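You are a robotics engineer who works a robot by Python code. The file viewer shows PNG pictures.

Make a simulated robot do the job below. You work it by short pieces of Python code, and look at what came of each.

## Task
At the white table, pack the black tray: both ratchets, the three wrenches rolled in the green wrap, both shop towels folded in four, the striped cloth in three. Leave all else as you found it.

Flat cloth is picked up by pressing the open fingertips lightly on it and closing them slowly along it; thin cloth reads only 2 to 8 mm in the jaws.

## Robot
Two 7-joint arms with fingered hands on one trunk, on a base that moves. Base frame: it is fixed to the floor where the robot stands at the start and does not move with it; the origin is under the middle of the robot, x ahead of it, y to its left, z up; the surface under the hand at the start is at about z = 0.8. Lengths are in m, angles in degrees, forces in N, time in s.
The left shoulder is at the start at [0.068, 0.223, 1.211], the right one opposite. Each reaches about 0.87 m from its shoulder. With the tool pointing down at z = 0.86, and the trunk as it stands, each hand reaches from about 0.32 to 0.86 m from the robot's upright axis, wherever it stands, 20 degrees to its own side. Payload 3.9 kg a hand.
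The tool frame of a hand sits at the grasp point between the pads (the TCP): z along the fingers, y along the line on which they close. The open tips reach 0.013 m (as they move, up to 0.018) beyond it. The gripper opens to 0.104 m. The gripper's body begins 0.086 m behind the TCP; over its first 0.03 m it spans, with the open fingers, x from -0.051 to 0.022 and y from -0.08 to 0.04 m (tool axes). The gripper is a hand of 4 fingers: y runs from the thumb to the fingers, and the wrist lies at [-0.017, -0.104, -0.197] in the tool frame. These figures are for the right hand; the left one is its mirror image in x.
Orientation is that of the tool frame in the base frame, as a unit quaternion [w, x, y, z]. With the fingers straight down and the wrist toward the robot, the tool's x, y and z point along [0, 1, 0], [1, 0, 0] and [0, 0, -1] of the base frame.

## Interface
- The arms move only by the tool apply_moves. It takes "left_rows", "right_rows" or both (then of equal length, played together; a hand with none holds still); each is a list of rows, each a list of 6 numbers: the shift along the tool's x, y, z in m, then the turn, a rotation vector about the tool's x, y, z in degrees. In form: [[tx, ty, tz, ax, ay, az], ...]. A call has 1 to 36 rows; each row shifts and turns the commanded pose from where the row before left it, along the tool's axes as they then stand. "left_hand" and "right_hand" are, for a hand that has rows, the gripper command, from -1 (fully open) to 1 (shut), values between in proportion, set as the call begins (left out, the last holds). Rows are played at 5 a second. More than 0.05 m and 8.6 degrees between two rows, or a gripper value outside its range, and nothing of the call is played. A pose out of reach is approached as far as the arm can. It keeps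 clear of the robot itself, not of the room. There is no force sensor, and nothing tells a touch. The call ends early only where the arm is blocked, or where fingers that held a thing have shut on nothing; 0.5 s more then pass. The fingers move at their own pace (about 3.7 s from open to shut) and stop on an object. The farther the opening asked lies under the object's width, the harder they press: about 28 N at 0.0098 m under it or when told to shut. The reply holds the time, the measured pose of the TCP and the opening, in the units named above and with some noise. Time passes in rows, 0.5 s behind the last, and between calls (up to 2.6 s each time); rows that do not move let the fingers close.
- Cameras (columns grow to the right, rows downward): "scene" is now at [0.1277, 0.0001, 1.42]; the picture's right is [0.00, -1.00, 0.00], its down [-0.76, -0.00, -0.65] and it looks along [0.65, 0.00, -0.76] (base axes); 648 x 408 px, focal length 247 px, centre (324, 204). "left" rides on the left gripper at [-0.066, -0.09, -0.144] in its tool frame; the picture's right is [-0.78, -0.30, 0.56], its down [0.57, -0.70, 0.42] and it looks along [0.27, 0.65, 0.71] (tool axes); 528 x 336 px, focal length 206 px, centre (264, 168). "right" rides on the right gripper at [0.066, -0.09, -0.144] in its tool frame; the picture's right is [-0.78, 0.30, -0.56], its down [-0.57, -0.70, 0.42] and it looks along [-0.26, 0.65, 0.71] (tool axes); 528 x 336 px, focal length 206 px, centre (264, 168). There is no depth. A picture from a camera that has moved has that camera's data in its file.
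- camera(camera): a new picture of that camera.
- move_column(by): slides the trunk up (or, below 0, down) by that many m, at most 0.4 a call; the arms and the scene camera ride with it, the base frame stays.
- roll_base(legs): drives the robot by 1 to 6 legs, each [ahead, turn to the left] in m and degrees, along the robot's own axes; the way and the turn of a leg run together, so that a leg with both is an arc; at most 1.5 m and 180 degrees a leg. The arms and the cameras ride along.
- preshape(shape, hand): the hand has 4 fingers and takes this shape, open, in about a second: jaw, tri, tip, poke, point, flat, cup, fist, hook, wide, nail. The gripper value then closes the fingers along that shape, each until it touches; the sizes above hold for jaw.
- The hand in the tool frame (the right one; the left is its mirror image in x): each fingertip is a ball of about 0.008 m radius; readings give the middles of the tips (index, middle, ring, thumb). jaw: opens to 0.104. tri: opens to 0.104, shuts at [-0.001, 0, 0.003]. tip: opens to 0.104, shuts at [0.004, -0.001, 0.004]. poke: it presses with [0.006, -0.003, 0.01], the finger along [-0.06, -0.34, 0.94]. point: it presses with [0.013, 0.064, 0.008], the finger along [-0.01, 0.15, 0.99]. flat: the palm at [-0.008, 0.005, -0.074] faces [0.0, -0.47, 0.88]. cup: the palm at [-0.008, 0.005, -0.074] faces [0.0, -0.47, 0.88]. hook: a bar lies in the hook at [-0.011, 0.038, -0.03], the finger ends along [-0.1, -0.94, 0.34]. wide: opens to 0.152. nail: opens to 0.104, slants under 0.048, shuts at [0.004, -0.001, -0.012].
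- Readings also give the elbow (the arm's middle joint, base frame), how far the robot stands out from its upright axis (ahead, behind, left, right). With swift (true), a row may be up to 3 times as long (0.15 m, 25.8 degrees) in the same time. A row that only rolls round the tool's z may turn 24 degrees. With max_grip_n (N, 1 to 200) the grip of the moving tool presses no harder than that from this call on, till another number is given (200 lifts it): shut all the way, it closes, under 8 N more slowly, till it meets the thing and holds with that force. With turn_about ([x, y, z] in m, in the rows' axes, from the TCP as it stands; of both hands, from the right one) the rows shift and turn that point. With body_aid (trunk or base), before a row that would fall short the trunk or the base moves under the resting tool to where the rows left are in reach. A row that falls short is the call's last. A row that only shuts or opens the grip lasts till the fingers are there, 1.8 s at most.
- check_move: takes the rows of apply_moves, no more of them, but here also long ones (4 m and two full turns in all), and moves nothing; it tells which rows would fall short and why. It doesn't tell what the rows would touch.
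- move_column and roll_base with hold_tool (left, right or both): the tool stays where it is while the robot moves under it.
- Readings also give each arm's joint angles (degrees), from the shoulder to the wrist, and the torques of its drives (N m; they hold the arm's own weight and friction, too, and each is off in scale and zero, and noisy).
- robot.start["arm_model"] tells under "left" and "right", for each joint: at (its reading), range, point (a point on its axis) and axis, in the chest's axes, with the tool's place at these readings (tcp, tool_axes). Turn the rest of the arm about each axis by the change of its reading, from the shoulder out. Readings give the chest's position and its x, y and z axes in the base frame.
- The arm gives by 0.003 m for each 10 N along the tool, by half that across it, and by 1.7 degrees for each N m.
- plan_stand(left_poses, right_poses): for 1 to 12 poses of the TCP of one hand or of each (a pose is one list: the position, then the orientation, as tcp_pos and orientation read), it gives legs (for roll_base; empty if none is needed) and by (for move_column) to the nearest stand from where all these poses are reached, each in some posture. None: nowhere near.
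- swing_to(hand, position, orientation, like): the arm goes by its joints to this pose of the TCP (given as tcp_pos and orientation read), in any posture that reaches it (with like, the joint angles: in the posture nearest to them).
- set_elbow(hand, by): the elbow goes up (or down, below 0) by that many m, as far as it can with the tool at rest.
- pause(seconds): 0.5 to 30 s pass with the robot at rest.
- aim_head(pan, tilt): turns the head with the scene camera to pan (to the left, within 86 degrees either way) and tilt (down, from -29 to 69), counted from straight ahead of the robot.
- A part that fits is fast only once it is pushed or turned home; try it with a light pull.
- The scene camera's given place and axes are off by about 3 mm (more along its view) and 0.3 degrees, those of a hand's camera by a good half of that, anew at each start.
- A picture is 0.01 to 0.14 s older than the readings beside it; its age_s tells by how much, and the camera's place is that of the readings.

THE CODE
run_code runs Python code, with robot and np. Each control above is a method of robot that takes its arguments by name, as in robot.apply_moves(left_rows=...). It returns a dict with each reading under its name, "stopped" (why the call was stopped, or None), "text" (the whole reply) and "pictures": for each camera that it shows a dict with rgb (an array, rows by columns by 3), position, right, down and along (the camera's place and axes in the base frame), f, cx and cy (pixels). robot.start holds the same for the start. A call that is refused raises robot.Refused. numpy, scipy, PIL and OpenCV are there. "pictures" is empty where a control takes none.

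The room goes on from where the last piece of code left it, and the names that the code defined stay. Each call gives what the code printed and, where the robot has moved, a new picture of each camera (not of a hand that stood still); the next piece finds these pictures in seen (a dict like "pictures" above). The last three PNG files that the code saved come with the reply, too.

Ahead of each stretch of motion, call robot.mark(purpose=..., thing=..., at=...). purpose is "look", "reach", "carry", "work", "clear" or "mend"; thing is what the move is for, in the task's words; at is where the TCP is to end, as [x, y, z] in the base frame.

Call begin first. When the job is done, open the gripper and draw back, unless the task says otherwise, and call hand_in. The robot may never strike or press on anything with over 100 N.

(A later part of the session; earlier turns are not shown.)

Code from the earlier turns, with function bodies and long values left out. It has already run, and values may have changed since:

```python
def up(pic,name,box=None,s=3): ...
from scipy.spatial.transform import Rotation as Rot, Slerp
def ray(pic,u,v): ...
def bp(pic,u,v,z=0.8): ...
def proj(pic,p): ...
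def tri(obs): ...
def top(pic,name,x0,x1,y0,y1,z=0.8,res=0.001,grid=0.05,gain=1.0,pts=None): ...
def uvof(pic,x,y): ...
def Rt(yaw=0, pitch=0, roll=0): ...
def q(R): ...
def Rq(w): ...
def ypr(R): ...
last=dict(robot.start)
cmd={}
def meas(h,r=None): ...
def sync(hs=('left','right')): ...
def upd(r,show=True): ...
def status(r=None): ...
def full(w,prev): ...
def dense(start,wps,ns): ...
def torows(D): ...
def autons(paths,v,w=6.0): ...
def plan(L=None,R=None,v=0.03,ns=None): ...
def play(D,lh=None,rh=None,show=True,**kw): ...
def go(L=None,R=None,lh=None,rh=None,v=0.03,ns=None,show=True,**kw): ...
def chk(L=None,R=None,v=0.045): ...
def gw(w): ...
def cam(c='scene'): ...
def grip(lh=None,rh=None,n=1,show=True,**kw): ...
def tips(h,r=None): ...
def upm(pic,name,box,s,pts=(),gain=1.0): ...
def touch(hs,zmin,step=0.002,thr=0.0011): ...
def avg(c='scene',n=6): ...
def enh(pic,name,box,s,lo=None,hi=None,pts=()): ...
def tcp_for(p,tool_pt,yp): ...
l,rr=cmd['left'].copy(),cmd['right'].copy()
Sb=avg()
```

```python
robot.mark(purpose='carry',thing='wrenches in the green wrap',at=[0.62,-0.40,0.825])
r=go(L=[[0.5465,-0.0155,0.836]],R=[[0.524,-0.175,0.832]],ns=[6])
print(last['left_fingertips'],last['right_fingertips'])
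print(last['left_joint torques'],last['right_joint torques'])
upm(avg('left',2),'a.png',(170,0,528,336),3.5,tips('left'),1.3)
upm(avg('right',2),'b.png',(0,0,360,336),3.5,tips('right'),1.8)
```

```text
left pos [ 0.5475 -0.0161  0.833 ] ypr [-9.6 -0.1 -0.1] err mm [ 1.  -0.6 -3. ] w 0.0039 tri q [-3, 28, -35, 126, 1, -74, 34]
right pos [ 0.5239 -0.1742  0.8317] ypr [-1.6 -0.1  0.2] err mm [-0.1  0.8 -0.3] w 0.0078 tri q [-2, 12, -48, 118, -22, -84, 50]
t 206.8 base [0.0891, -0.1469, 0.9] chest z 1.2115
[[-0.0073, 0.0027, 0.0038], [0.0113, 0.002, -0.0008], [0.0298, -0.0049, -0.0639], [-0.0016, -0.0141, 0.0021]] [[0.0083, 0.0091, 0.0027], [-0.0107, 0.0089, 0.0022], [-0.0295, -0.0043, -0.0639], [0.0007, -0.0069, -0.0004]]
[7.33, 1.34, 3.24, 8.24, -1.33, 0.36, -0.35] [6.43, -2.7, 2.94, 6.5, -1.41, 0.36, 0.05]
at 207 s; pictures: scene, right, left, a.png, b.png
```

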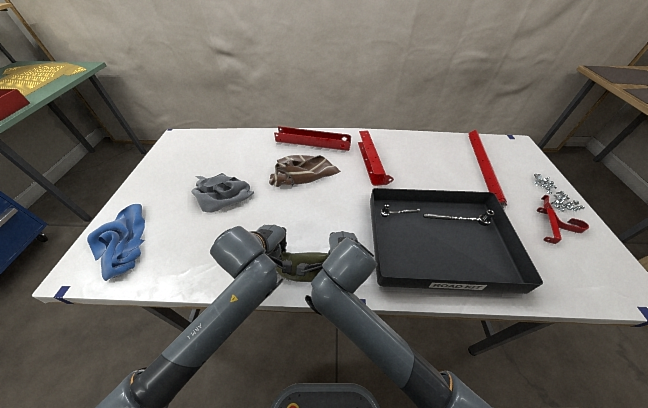

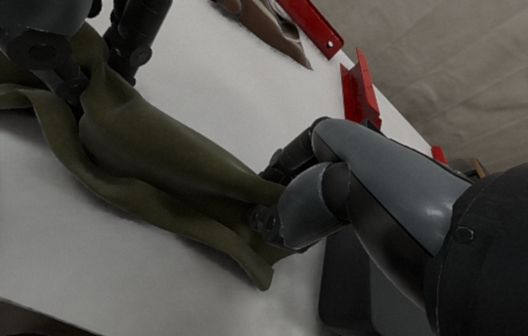

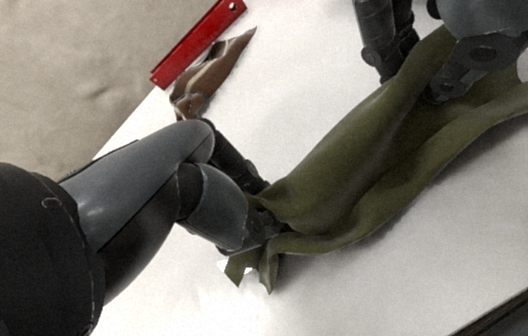

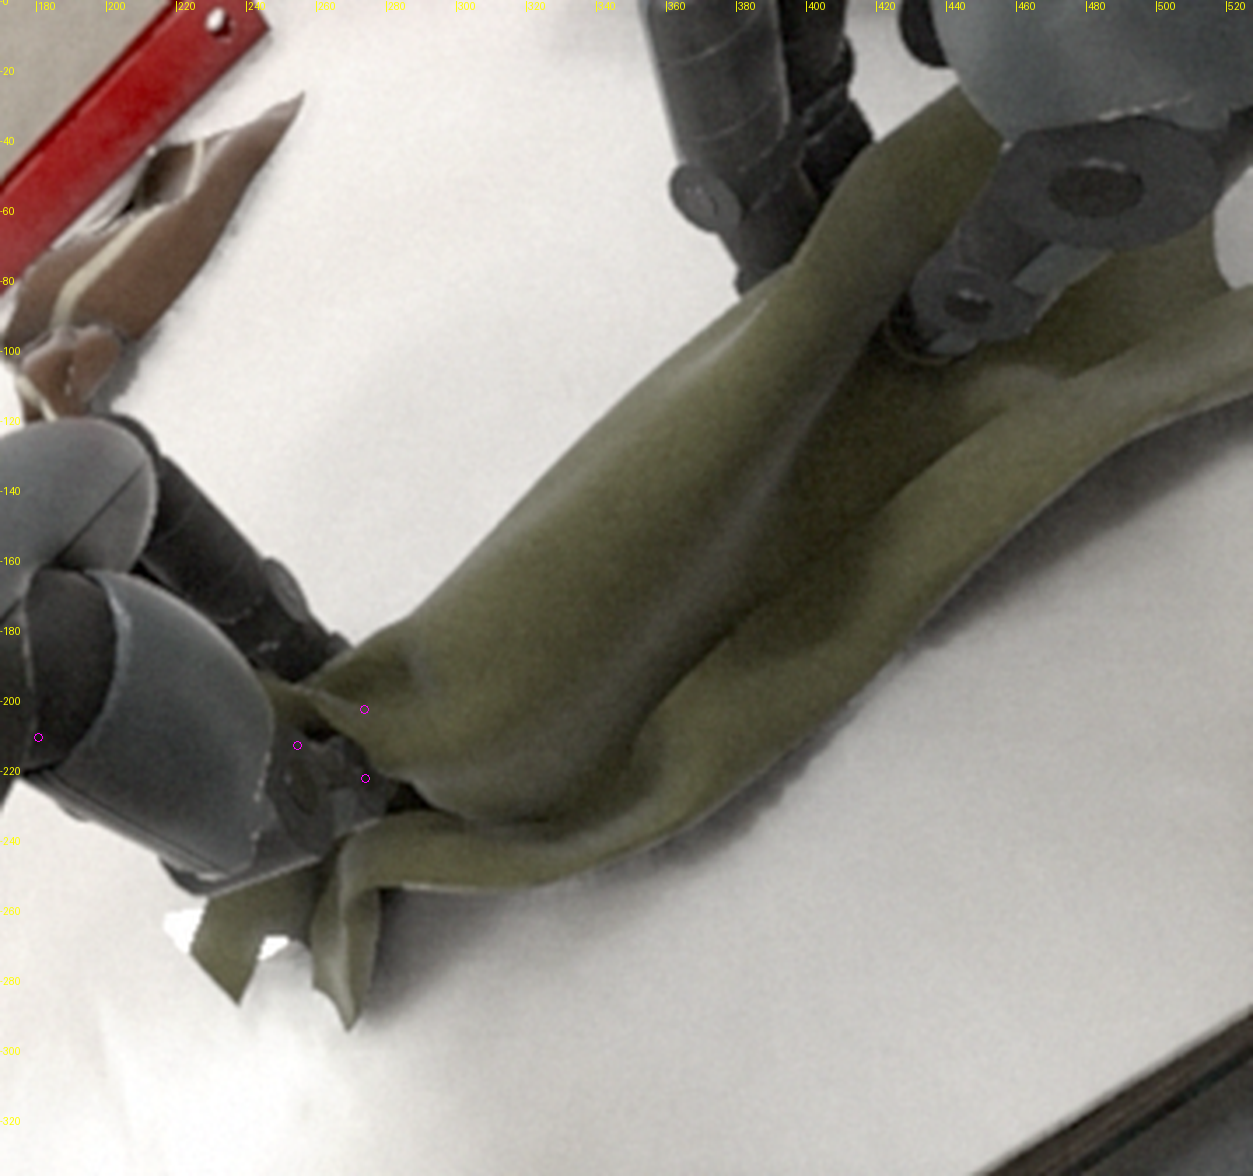

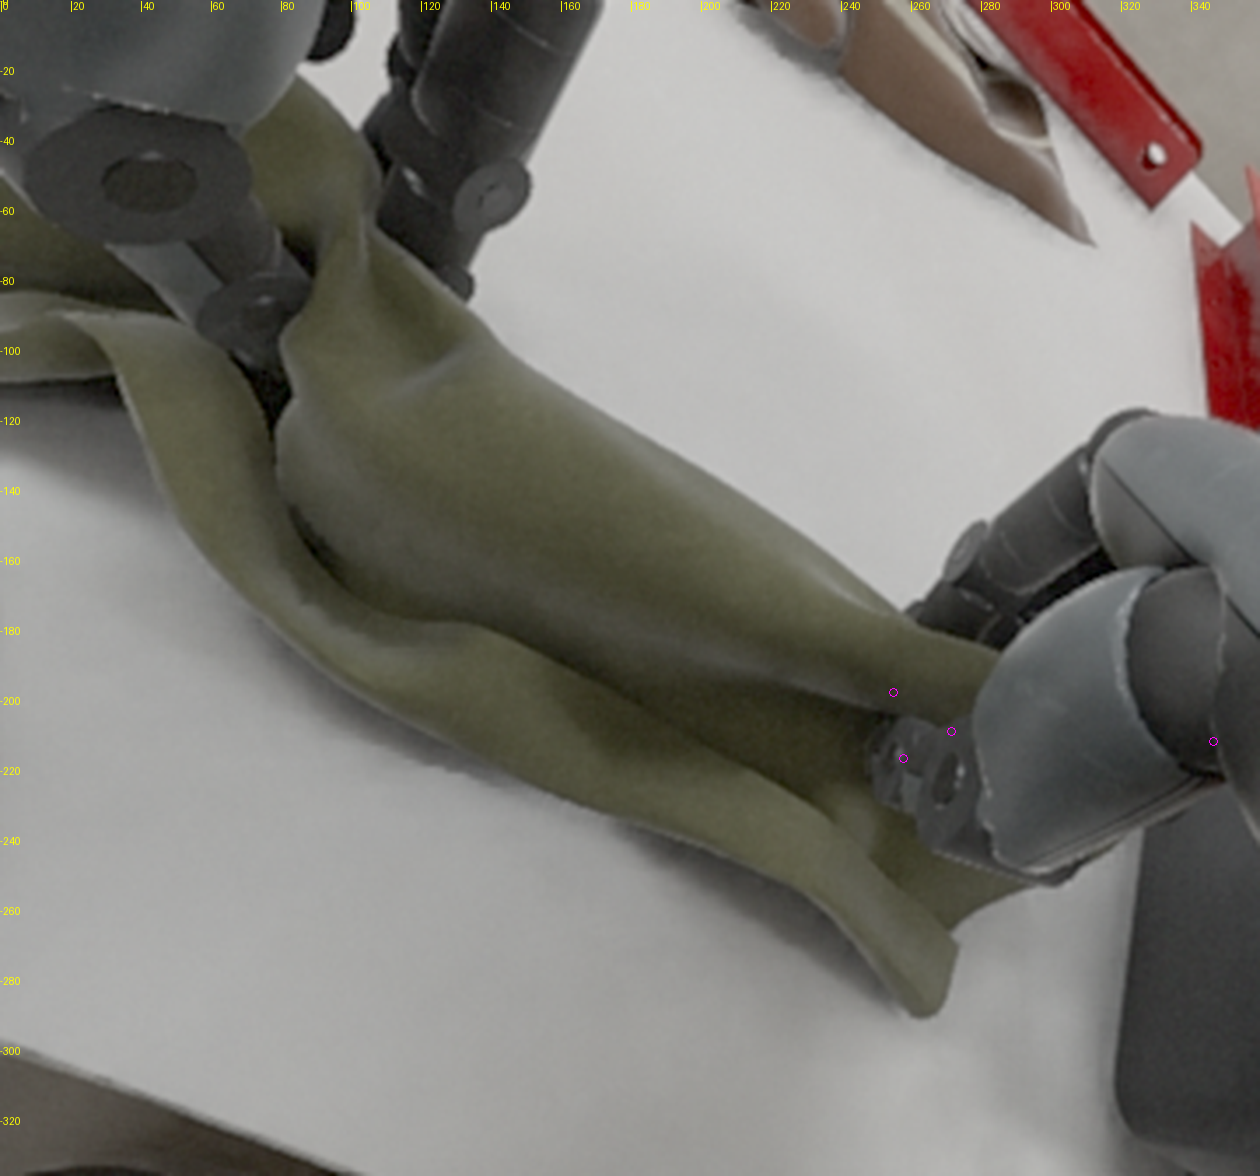

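```python
Hl=avg('left',4)
upm(Hl,'a.png',(195,215,305,310),11,[],1.0)
upm(avg(),'b.png',(245,215,375,305),10,[],1.5)
print(bp(Hl,225,265,0.81),bp(Hl,248,270,0.81))
T=np.array([[robot.pause(seconds=0.5)[h+'_joint torques'] for h in ('left','right')] for i in range(1)]); print(T)
```

```text
[0.54666536 0.05932636 0.81      ] [0.52690187 0.03711386 0.81      ]
[[[ 7.29  0.83  3.14  8.11 -1.42  0.35 -0.33]
  [ 5.67 -2.26  2.6   5.8  -1.1   0.16  0.06]]]
at 208 s; pictures: scene, a.png, b.png
```

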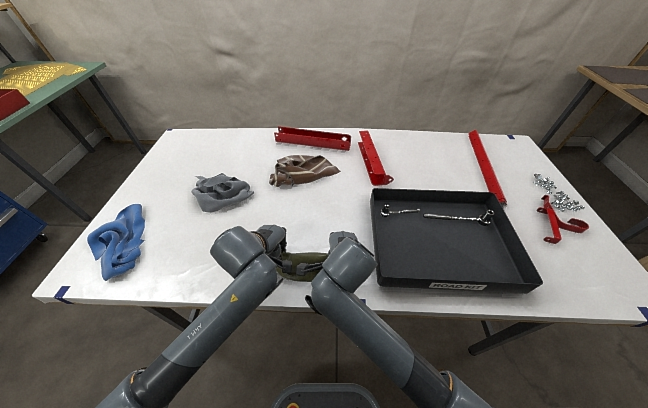

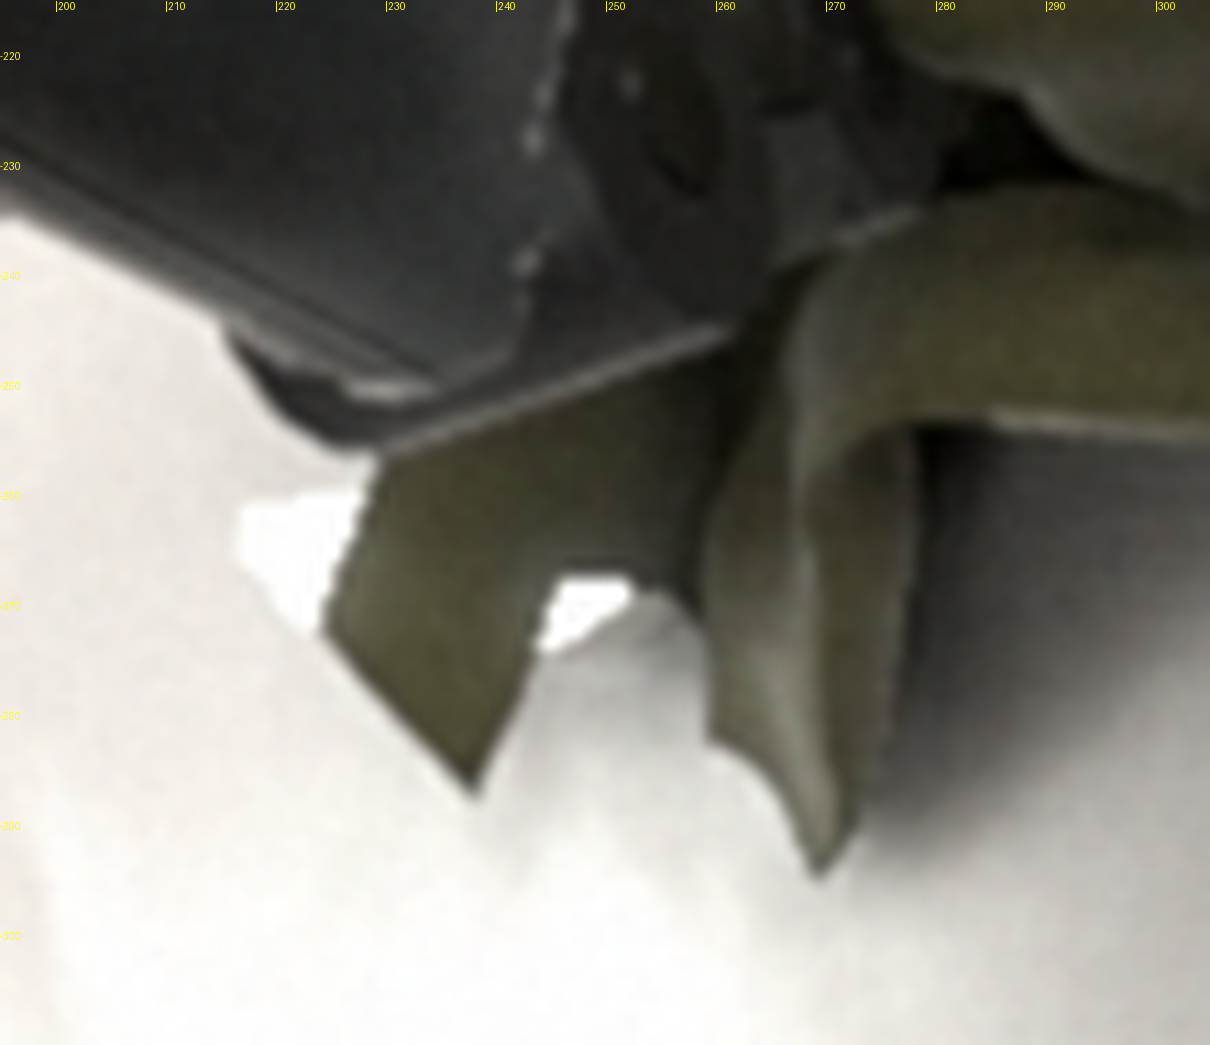

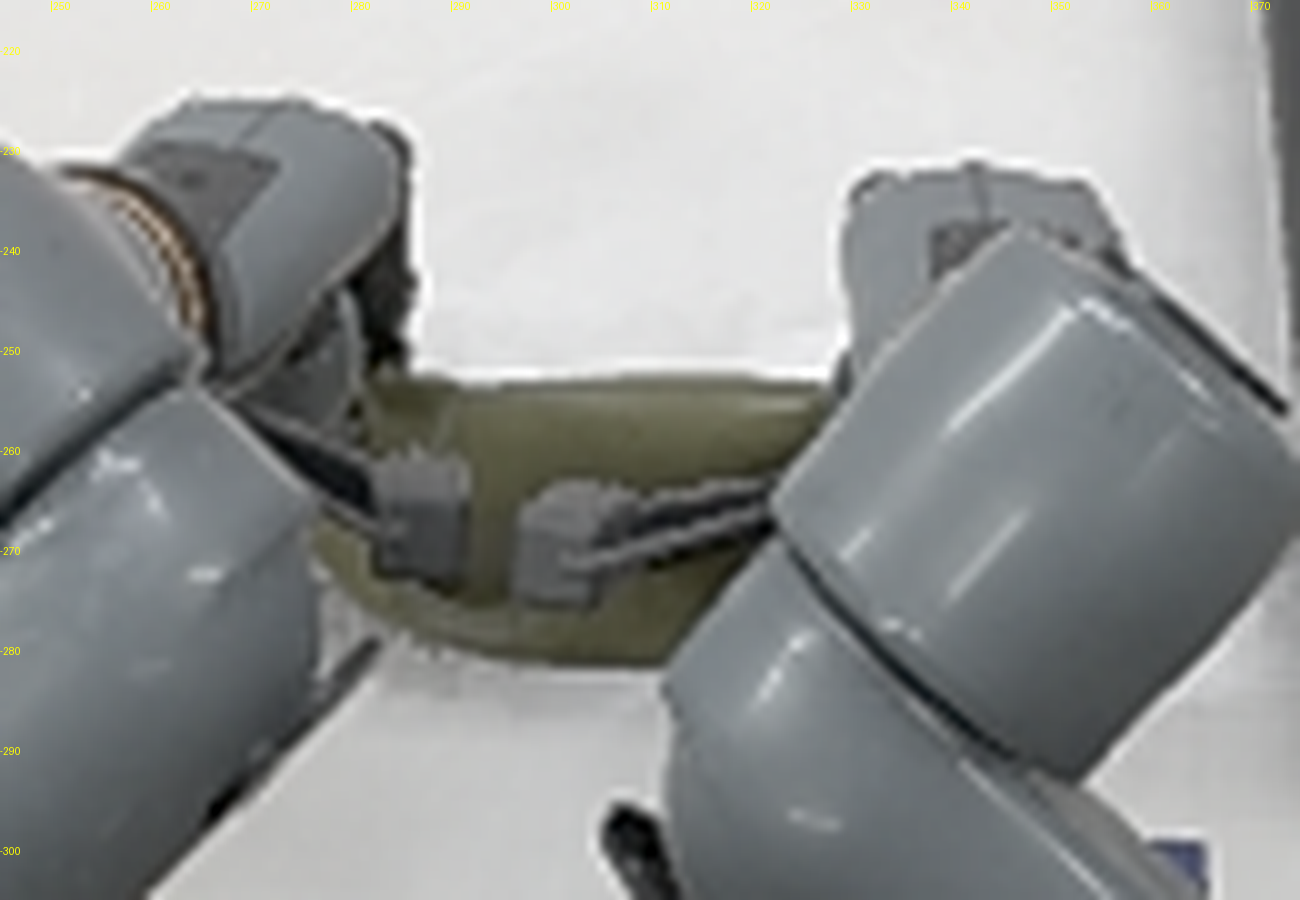

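```python
r=go(L=[[0.56,-0.0155,0.895]],R=[[0.548,-0.175,0.885]],ns=[10],max_grip_n=28)
print(last['left_fingertips'],last['right_fingertips'])
upm(avg('left',2),'a.png',(170,0,528,336),3.5,tips('left'),1.3)
upm(avg('right',2),'b.png',(0,0,360,336),3.5,tips('right'),1.8)
```

```text
left pos [ 0.561  -0.0153  0.8935] ypr [-10.    0.1   0.1] err mm [ 1.   0.2 -1.5] w 0.0011 tri q [3, 27, -32, 130, 6, -84, 33]
right pos [ 0.5486 -0.175   0.8836] ypr [-1.8 -0.1 -0.1] err mm [ 0.6  0.  -1.4] w 0.0028 tri q [7, 12, -46, 121, -15, -93, 50]
t 210.6 base [0.0891, -0.1469, 0.9] chest z 1.2115
[[-0.0064, 0.0049, 0.0046], [0.0113, 0.002, -0.0008], [0.0298, -0.0049, -0.0639], [-0.002, -0.0112, 0.0019]] [[0.0085, 0.0083, 0.0038], [-0.0104, 0.0063, 0.0027], [-0.0302, -0.0053, -0.0642], [0.0006, -0.005, 0.0002]]
at 214 s; pictures: scene, right, left, a.png, b.png
```

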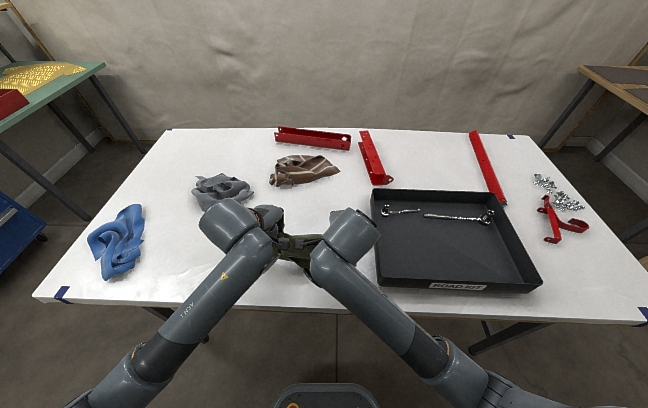

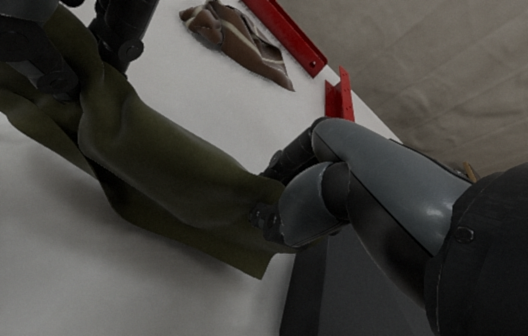

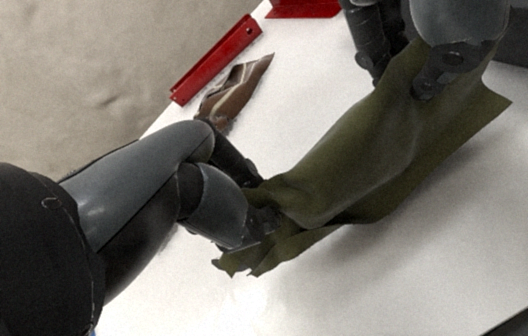

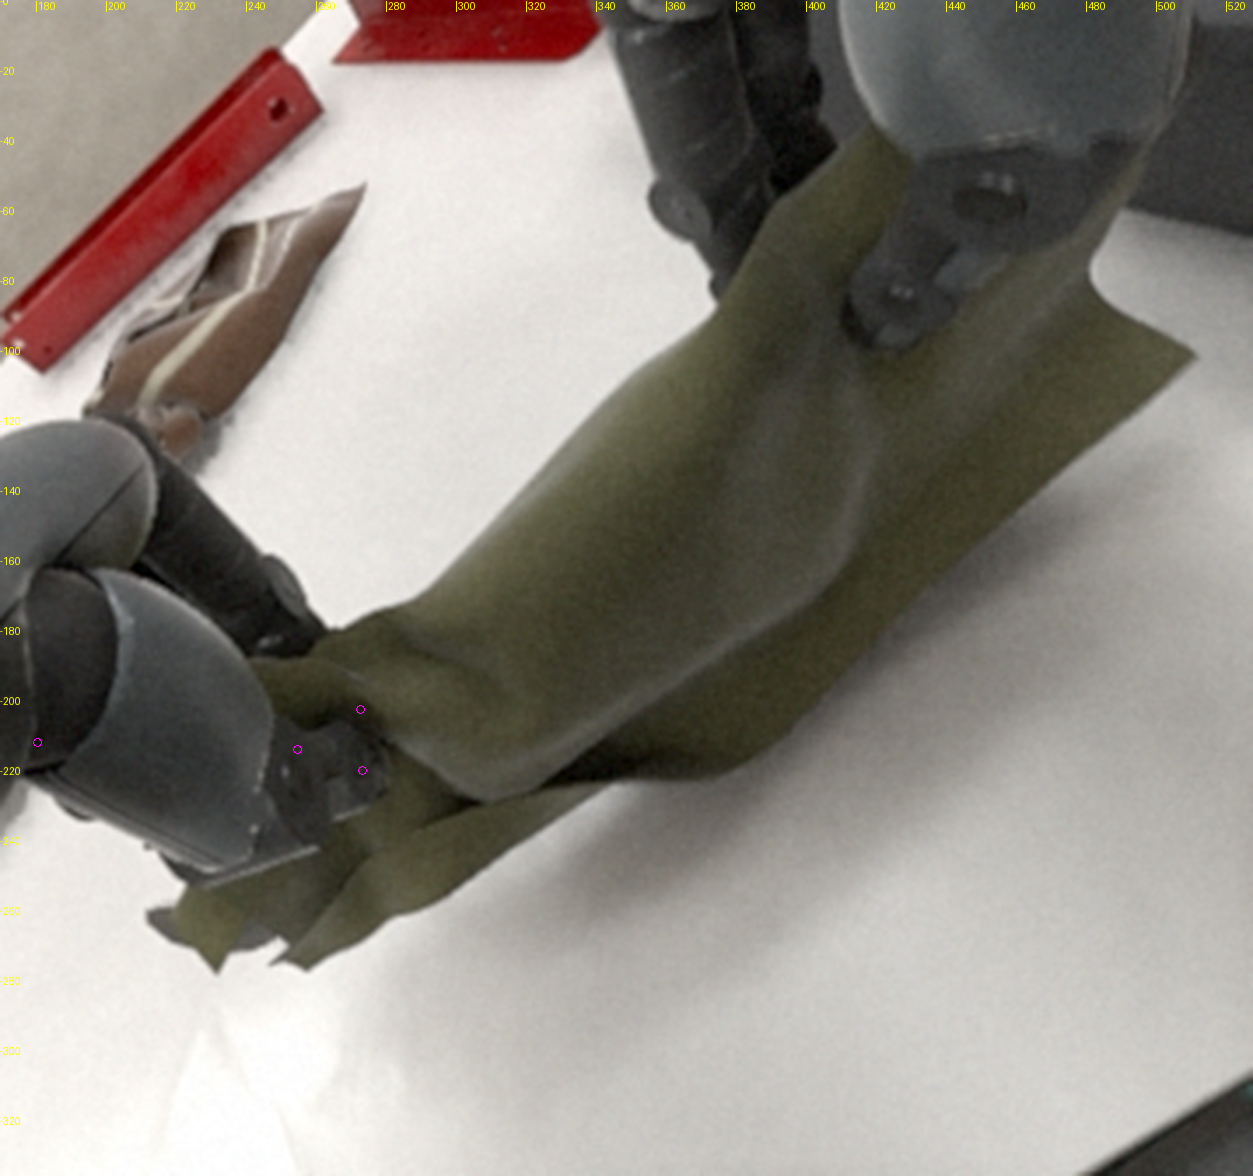

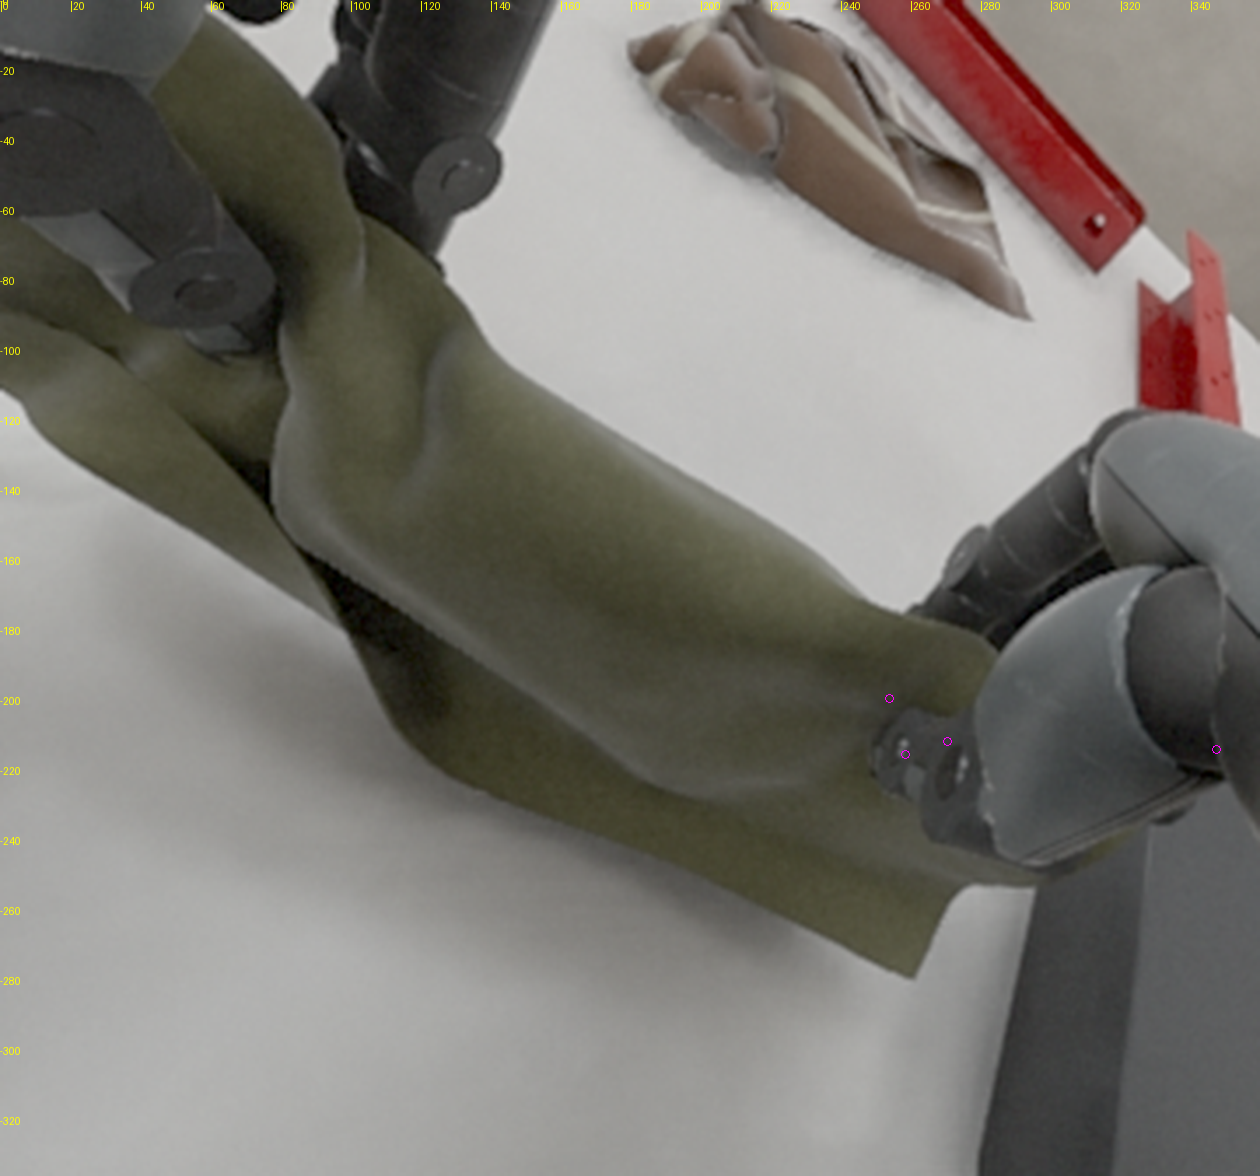

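```python
def frame():
    l,r=cmd['left'],cmd['right']; c=(l[:3]+r[:3])/2; d=l[:3]-r[:3]
    return np.r_[c,np.degrees(np.arctan2(-d[0],d[1]))]
def rigid(wps,ns):
    f0=frame(); F=dense(np.r_[f0,0,0],[list(w)+[0]*(6-len(w)) for w in wps],ns); D={}
    for h in ('left','right'):
        p=cmd[h]; out=[]
        for f in F:
            o=Rot.from_euler('z',f[3]-f0[3],degrees=True).apply(p[:3]-f0[:3])
            out.append(np.r_[f[:3]+o,p[3]+f[3]-f0[3],p[4]+f[4],p[5]])
        D[h]=np.array(out)
    return D
def chkD(D):
    a={}
    for h,d in D.items():
        if len(d)>37: d=d[np.round(np.linspace(0,len(d)-1,37)).astype(int)]
        a[h+'_rows']=torows(d)
    t=robot.check_move(**a)['text']; print('\n'.join(x for x in t.split('\n') if 'fingertips' not in x)); return 'every row is in reach' in t
f=frame(); print(f)
D=rigid([[0.585,-0.11,0.955,f[3]]],[7]); 
if chkD(D):
    play(D)
    r=robot.roll_base(legs=[[0,-20]]); upd(r,False); sync(); status(r); print(frame())
    D=rigid([[0.63,-0.43,0.955,-10],[0.665,-0.515,0.94,-3],[0.665,-0.515,0.895,-3],[0.63,-0.515,0.83,-3]],[8,6,4,6]); chkD(D)
```

```text
[ 0.554      -0.09525     0.89       -4.30254854]
every row is in reach
left pos [ 0.5918 -0.0301  0.9588] ypr [-9.9  0.2  0. ] err mm [ 0.8  0.2 -1.2] w 0.0011 tri q [15, 24, -29, 129, 11, -95, 33]
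right pos [ 0.5799 -0.1897  0.9486] ypr [-1.9 -0.1  0.1] err mm [ 0.9  0.  -1.4] w 0.0028 tri q [18, 13, -40, 123, -7, -102, 47]
t 219.9 base [0.0891, -0.1469, 0.9] chest z 1.2112
left pos [ 0.5999 -0.2191  0.959 ] ypr [-31.    0.1   0.1] err mm [0. 0. 0.] w 0.0011 tri q [15, 24, -29, 129, 11, -95, 33]
right pos [ 0.5317 -0.3637  0.9485] ypr [-22.8  -0.1   0.1] err mm [0. 0. 0.] w 0.0028 tri q [18, 13, -40, 123, -7, -102, 47]
t 225.3 base [0.0893, -0.1457, -20.4] chest z 1.2113
[  0.5658      -0.2914       0.95375    -25.25071716]
every row is in reach
at 226 s; pictures: scene, right, left
```

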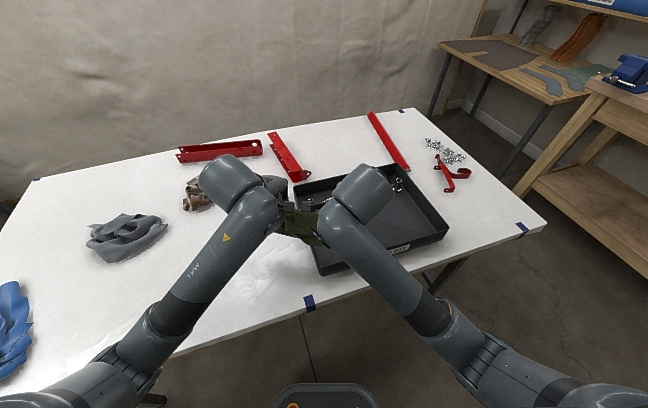

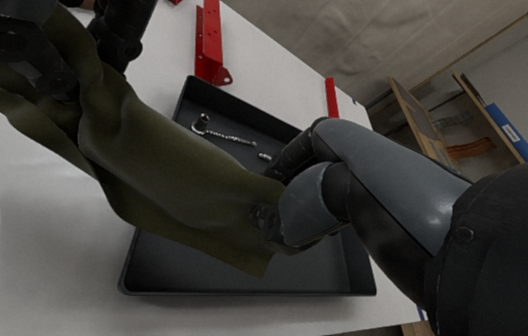

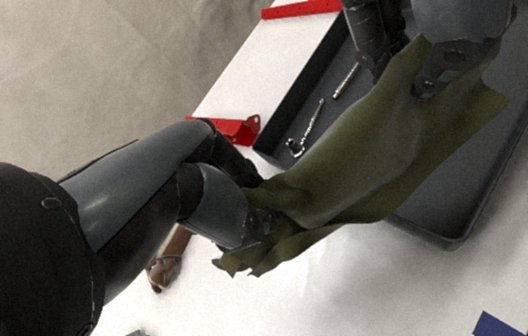

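```python
p,e=tri([(seen['left'],511,101),(seen['right'],261,279)]); print(p,e, Rt(*cmd['right'][3:]).inv().apply(p-cmd['right'][:3]))
robot.mark(purpose='carry',thing='wrenches in the green wrap',at=[0.625,-0.43,0.83])
D=rigid([[0.63,-0.43,0.955,-10],[0.672,-0.51,0.935,-3],[0.672,-0.51,0.90,-3]],[8,6,4])
r=play(D)
upm(avg('left',2),'a.png',(170,0,528,336),3.5,tips('left'),1.5)
upm(avg('right',2),'b.png',(0,0,360,336),3.5,tips('right'),2.0)
```

```text
[ 0.4861485  -0.40897304  0.87608789] [array([7.2, 1.2]), array([ 0.5, -4.5])] [-0.05948563 -0.02428366  0.07238691]
left pos [ 0.6766 -0.4297  0.9054] ypr [-8.8  0.1  0.1] err mm [0.4 0.5 0.1] w 0.0011 tri q [56, 10, -58, 74, 16, -85, 76]
right pos [ 0.6671 -0.5895  0.8945] ypr [-0.6 -0.   0.3] err mm [-0.7  0.3 -0.3] w 0.0028 tri q [34, 25, -16, 82, 33, -71, 2]
t 231.3 base [0.0893, -0.1457, -20.4] chest z 1.2109
at 233 s; pictures: scene, right, left, a.png, b.png
```

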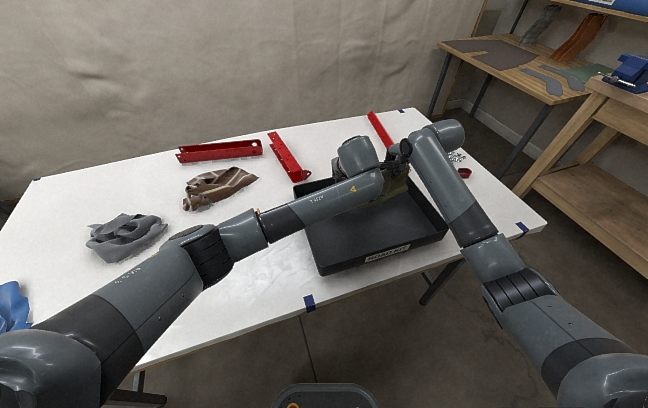

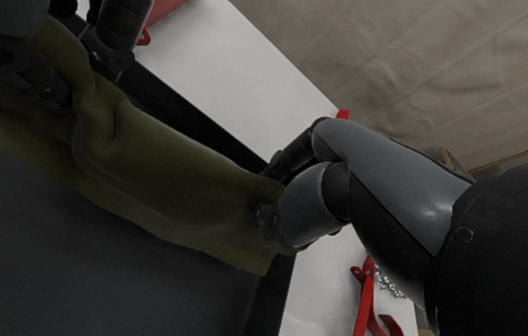

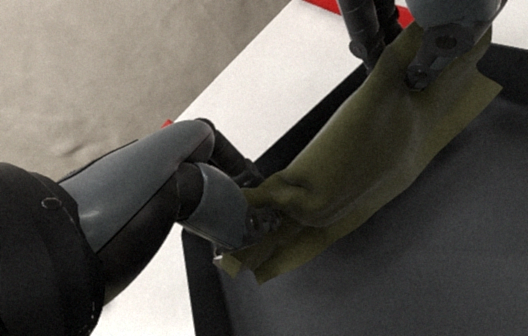

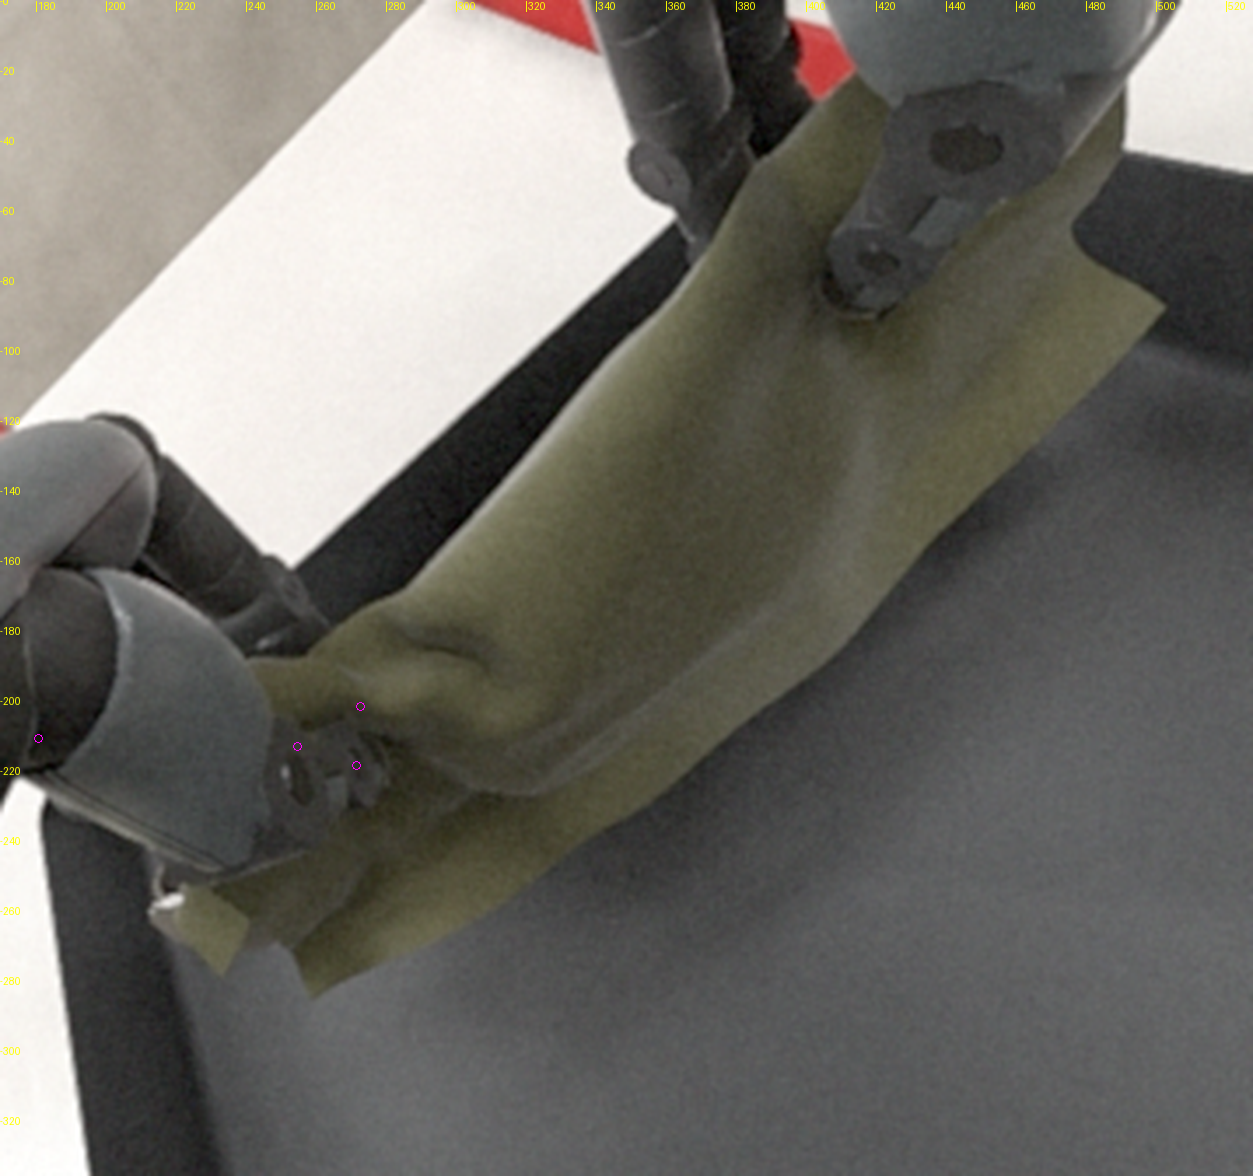

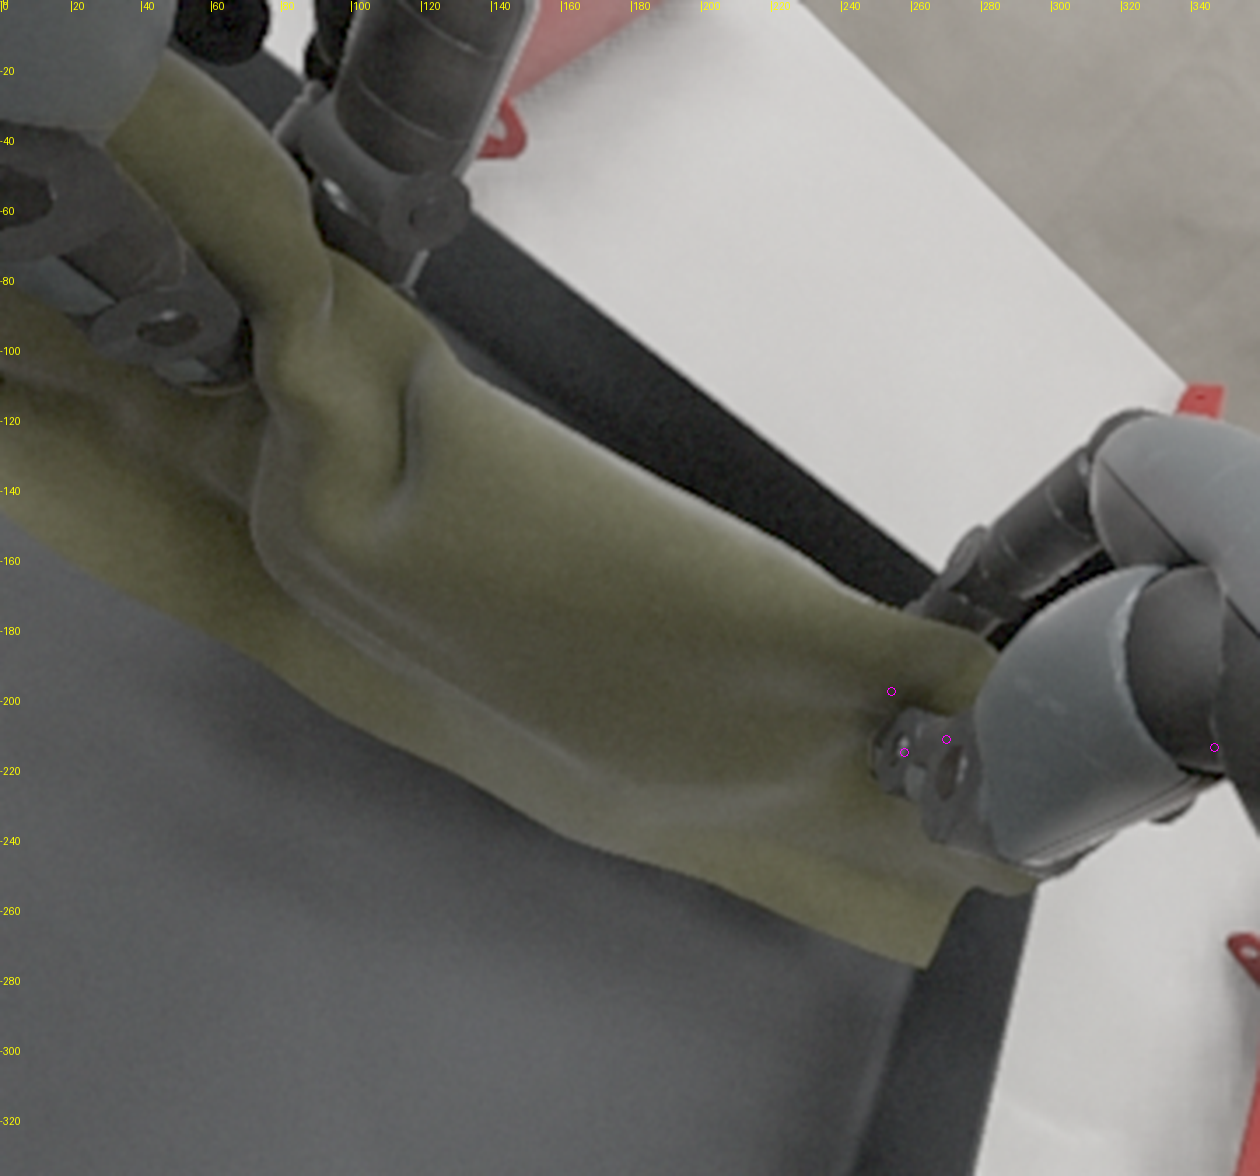

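```python
D=rigid([[0.665,-0.503,0.881,-3],[0.64,-0.503,0.863,-3],[0.617,-0.503,0.843,-3]],[4,4,4])
r=play(D)
upm(avg('left',2),'a.png',(170,0,528,336),3.5,tips('left'),1.6)
upm(avg('right',2),'b.png',(0,0,360,336),3.5,tips('right'),2.1)
```

```text
left pos [ 0.6213 -0.4228  0.8487] ypr [-8.8  0.2  0.3] err mm [0.1 0.4 0.4] w 0.0008 tri q [48, 10, -64, 80, 10, -85, 83]
right pos [ 0.6127 -0.5819  0.8412] ypr [-0.6  0.2  0.2] err mm [-0.1  0.9  3.4] w 0.0028 tri q [21, 26, -16, 92, 30, -67, 2]
t 235.5 base [0.0893, -0.1457, -20.4] chest z 1.2111
at 236 s; pictures: scene, right, left, a.png, b.png
```

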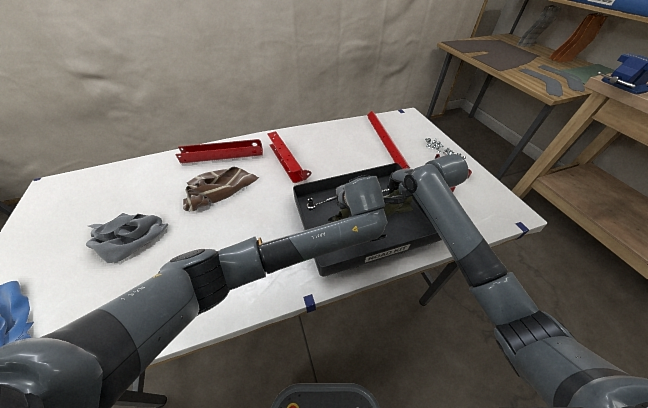

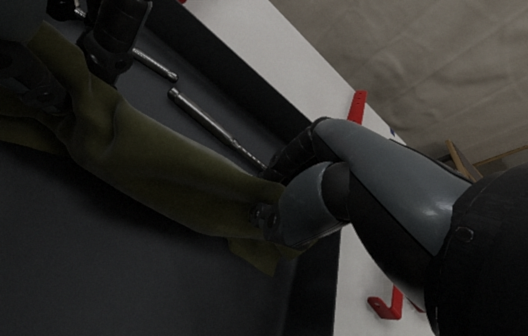

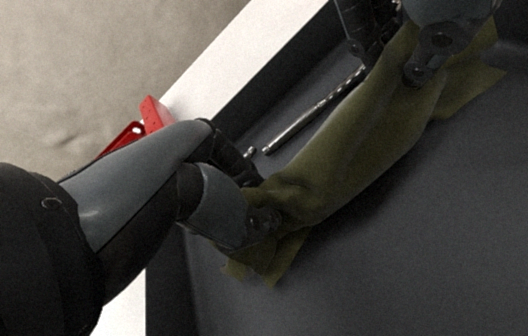

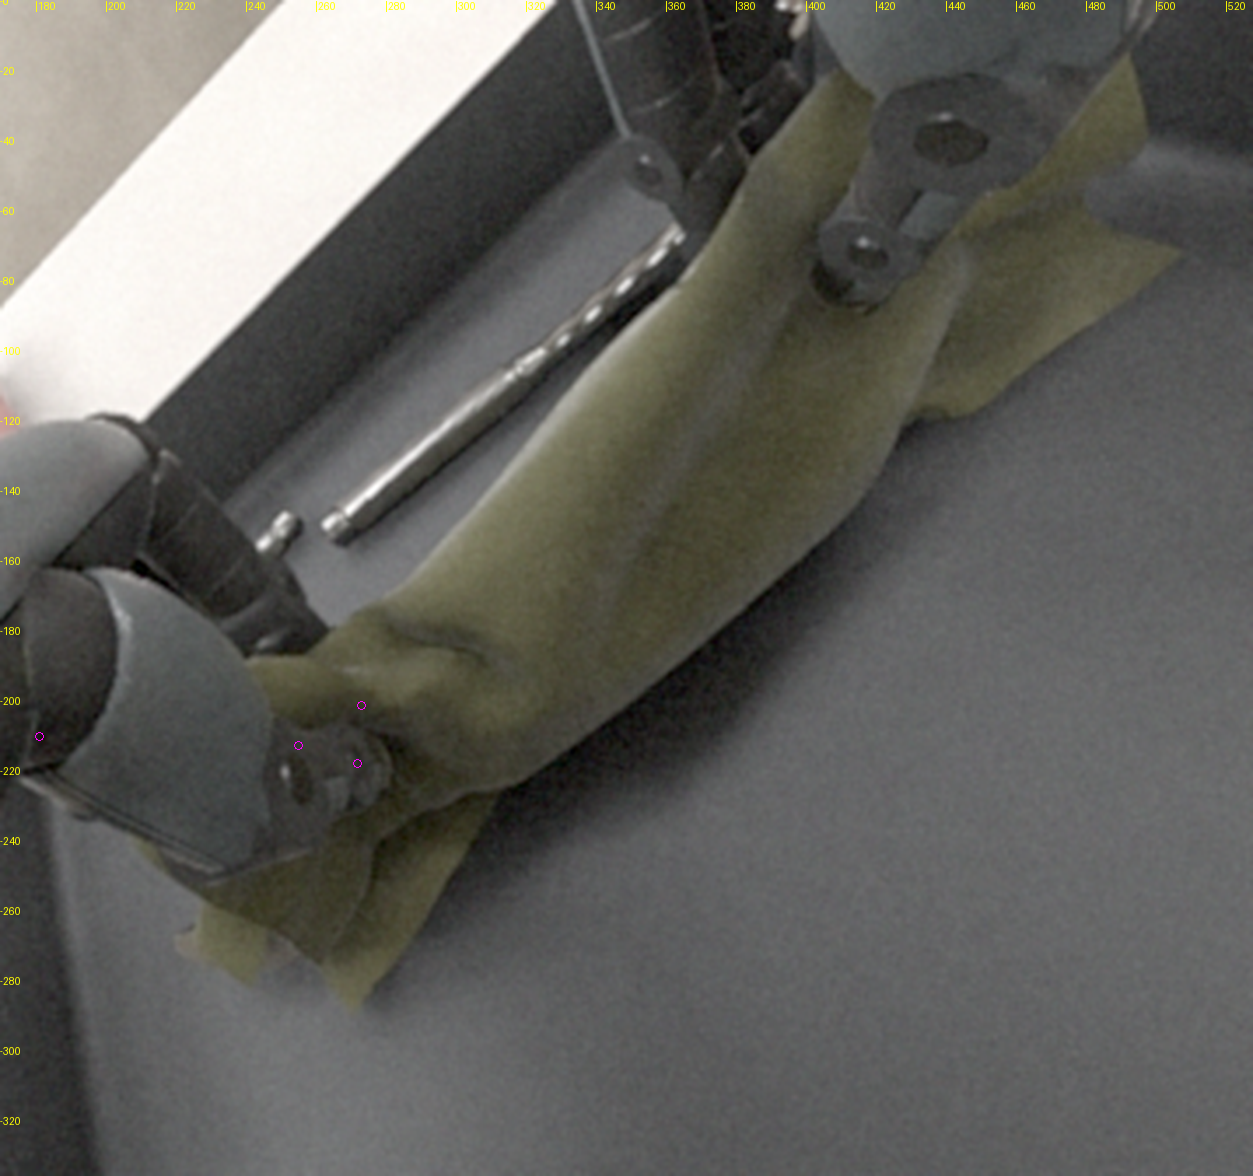

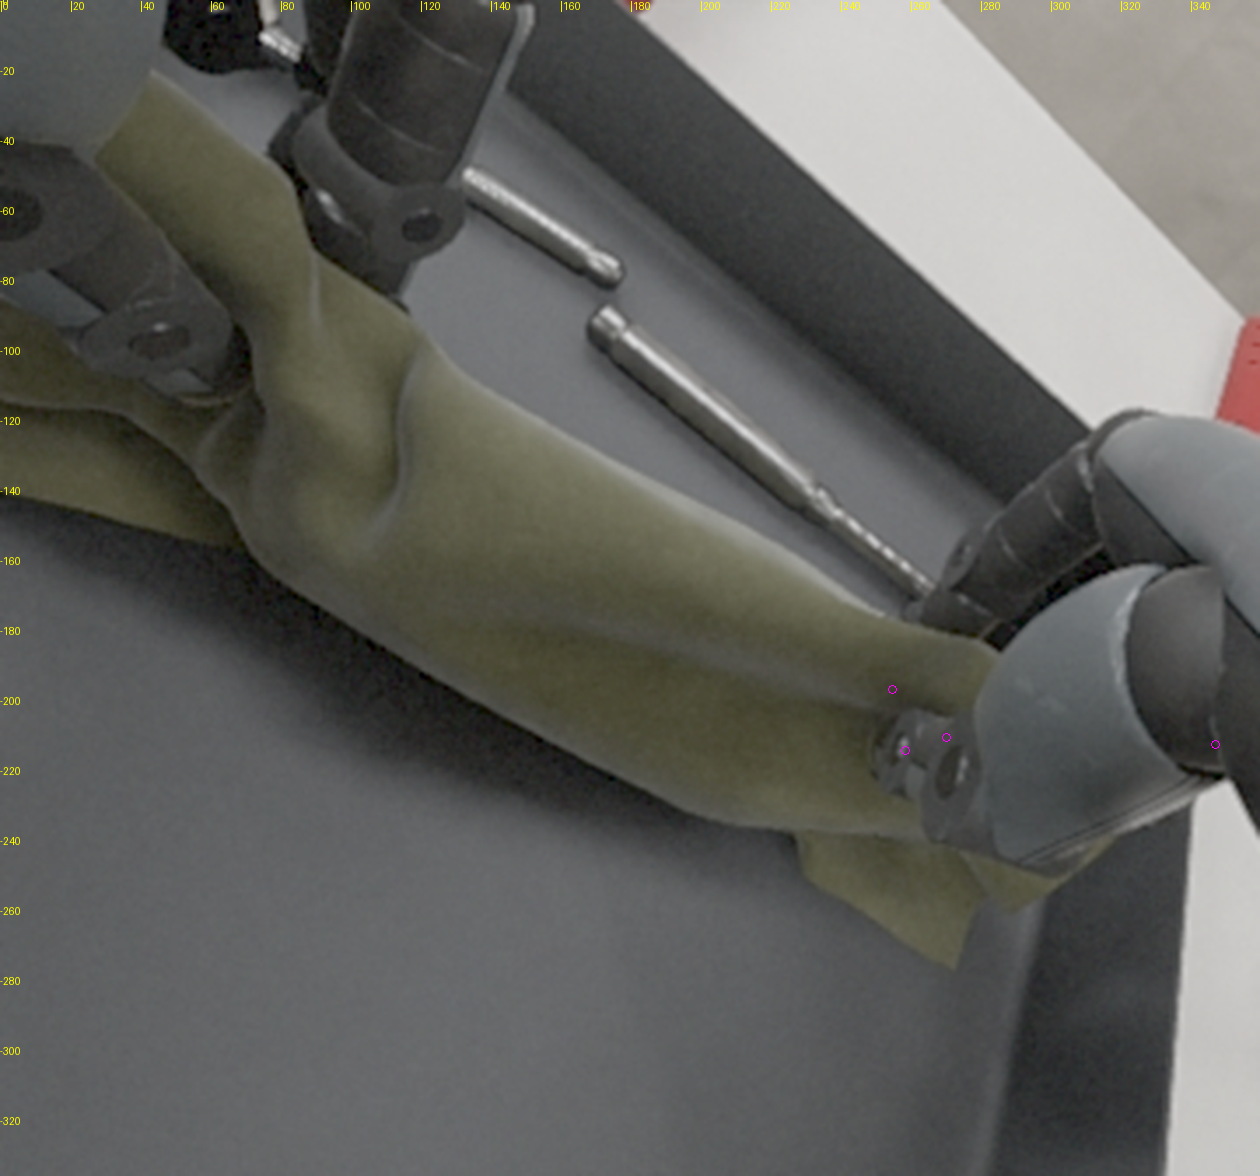

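```python
l,rr=cmd['left'].copy(),cmd['right'].copy()
r=go(L=[[l[0]+0.004,l[1],l[2]-0.005]],R=[[rr[0]+0.004,rr[1],rr[2]+0.002]],ns=[2])
robot.mark(purpose='clear',thing='wrenches in the green wrap',at=[0.61,-0.33,0.90])
r=grip(lh=gw(0.035),rh=gw(0.035),n=7,show=False)
WL=[[0.625,-0.42,0.885],[0.615,-0.33,0.91,-50,0,0]]; WR=[[0.617,-0.582,0.885],[0.57,-0.62,0.94,15,0,0]]
chk(L=WL,R=WR)
r=go(L=WL,R=WR,ns=[4,7])
upm(avg('left',2),'a.png',(170,0,528,336),3.5,[],1.6)
upm(avg('right',2),'b.png',(0,0,360,336),3.5,[],2.1)
top(avg(),'c.png',0.44,0.8,-0.7,-0.26,z=0.815,res=0.0004,grid=0.02,gain=1.7)
```

```text
left pos [ 0.6252 -0.4234  0.8442] ypr [-8.8  0.2  0.3] err mm [ 0.  -0.2  0.9] w 0.0008 tri q [48, 10, -64, 79, 10, -84, 83]
right pos [ 0.6152 -0.5822  0.8412] ypr [-0.6 -0.   0.2] err mm [-1.6  0.6  1.4] w 0.0028 tri q [22, 26, -16, 91, 30, -67, 2]
t 236.7 base [0.0893, -0.1457, -20.4] chest z 1.211
every row is in reach
left fingertips at the last pose, as now bent (base frame): [[0.624, -0.355, 0.906], [0.64, -0.342, 0.906], [0.634, -0.306, 0.965], [0.598, -0.309, 0.907]]
right fingertips at the last pose, as now bent (base frame): [[0.591, -0.604, 0.936], [0.597, -0.623, 0.936], [0.57, -0.65, 0.994], [0.544, -0.626, 0.937]]
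left pos [ 0.6161 -0.3301  0.9097] ypr [-50.    0.1  -0. ] err mm [ 1.1 -0.1 -0.3] w 0.0353 tri q [41, 39, -54, 112, 32, -69, 42]
right pos [ 0.5686 -0.6189  0.9395] ypr [15.  -0.   0.4] err mm [-1.4  1.1 -0.5] w 0.0356 tri q [23, 36, -5, 101, 52, -82, -14]
t 242.5 base [0.0893, -0.1457, -20.4] chest z 1.2114
at 242 s; pictures: scene, right, left, a.png, b.png, c.png
```

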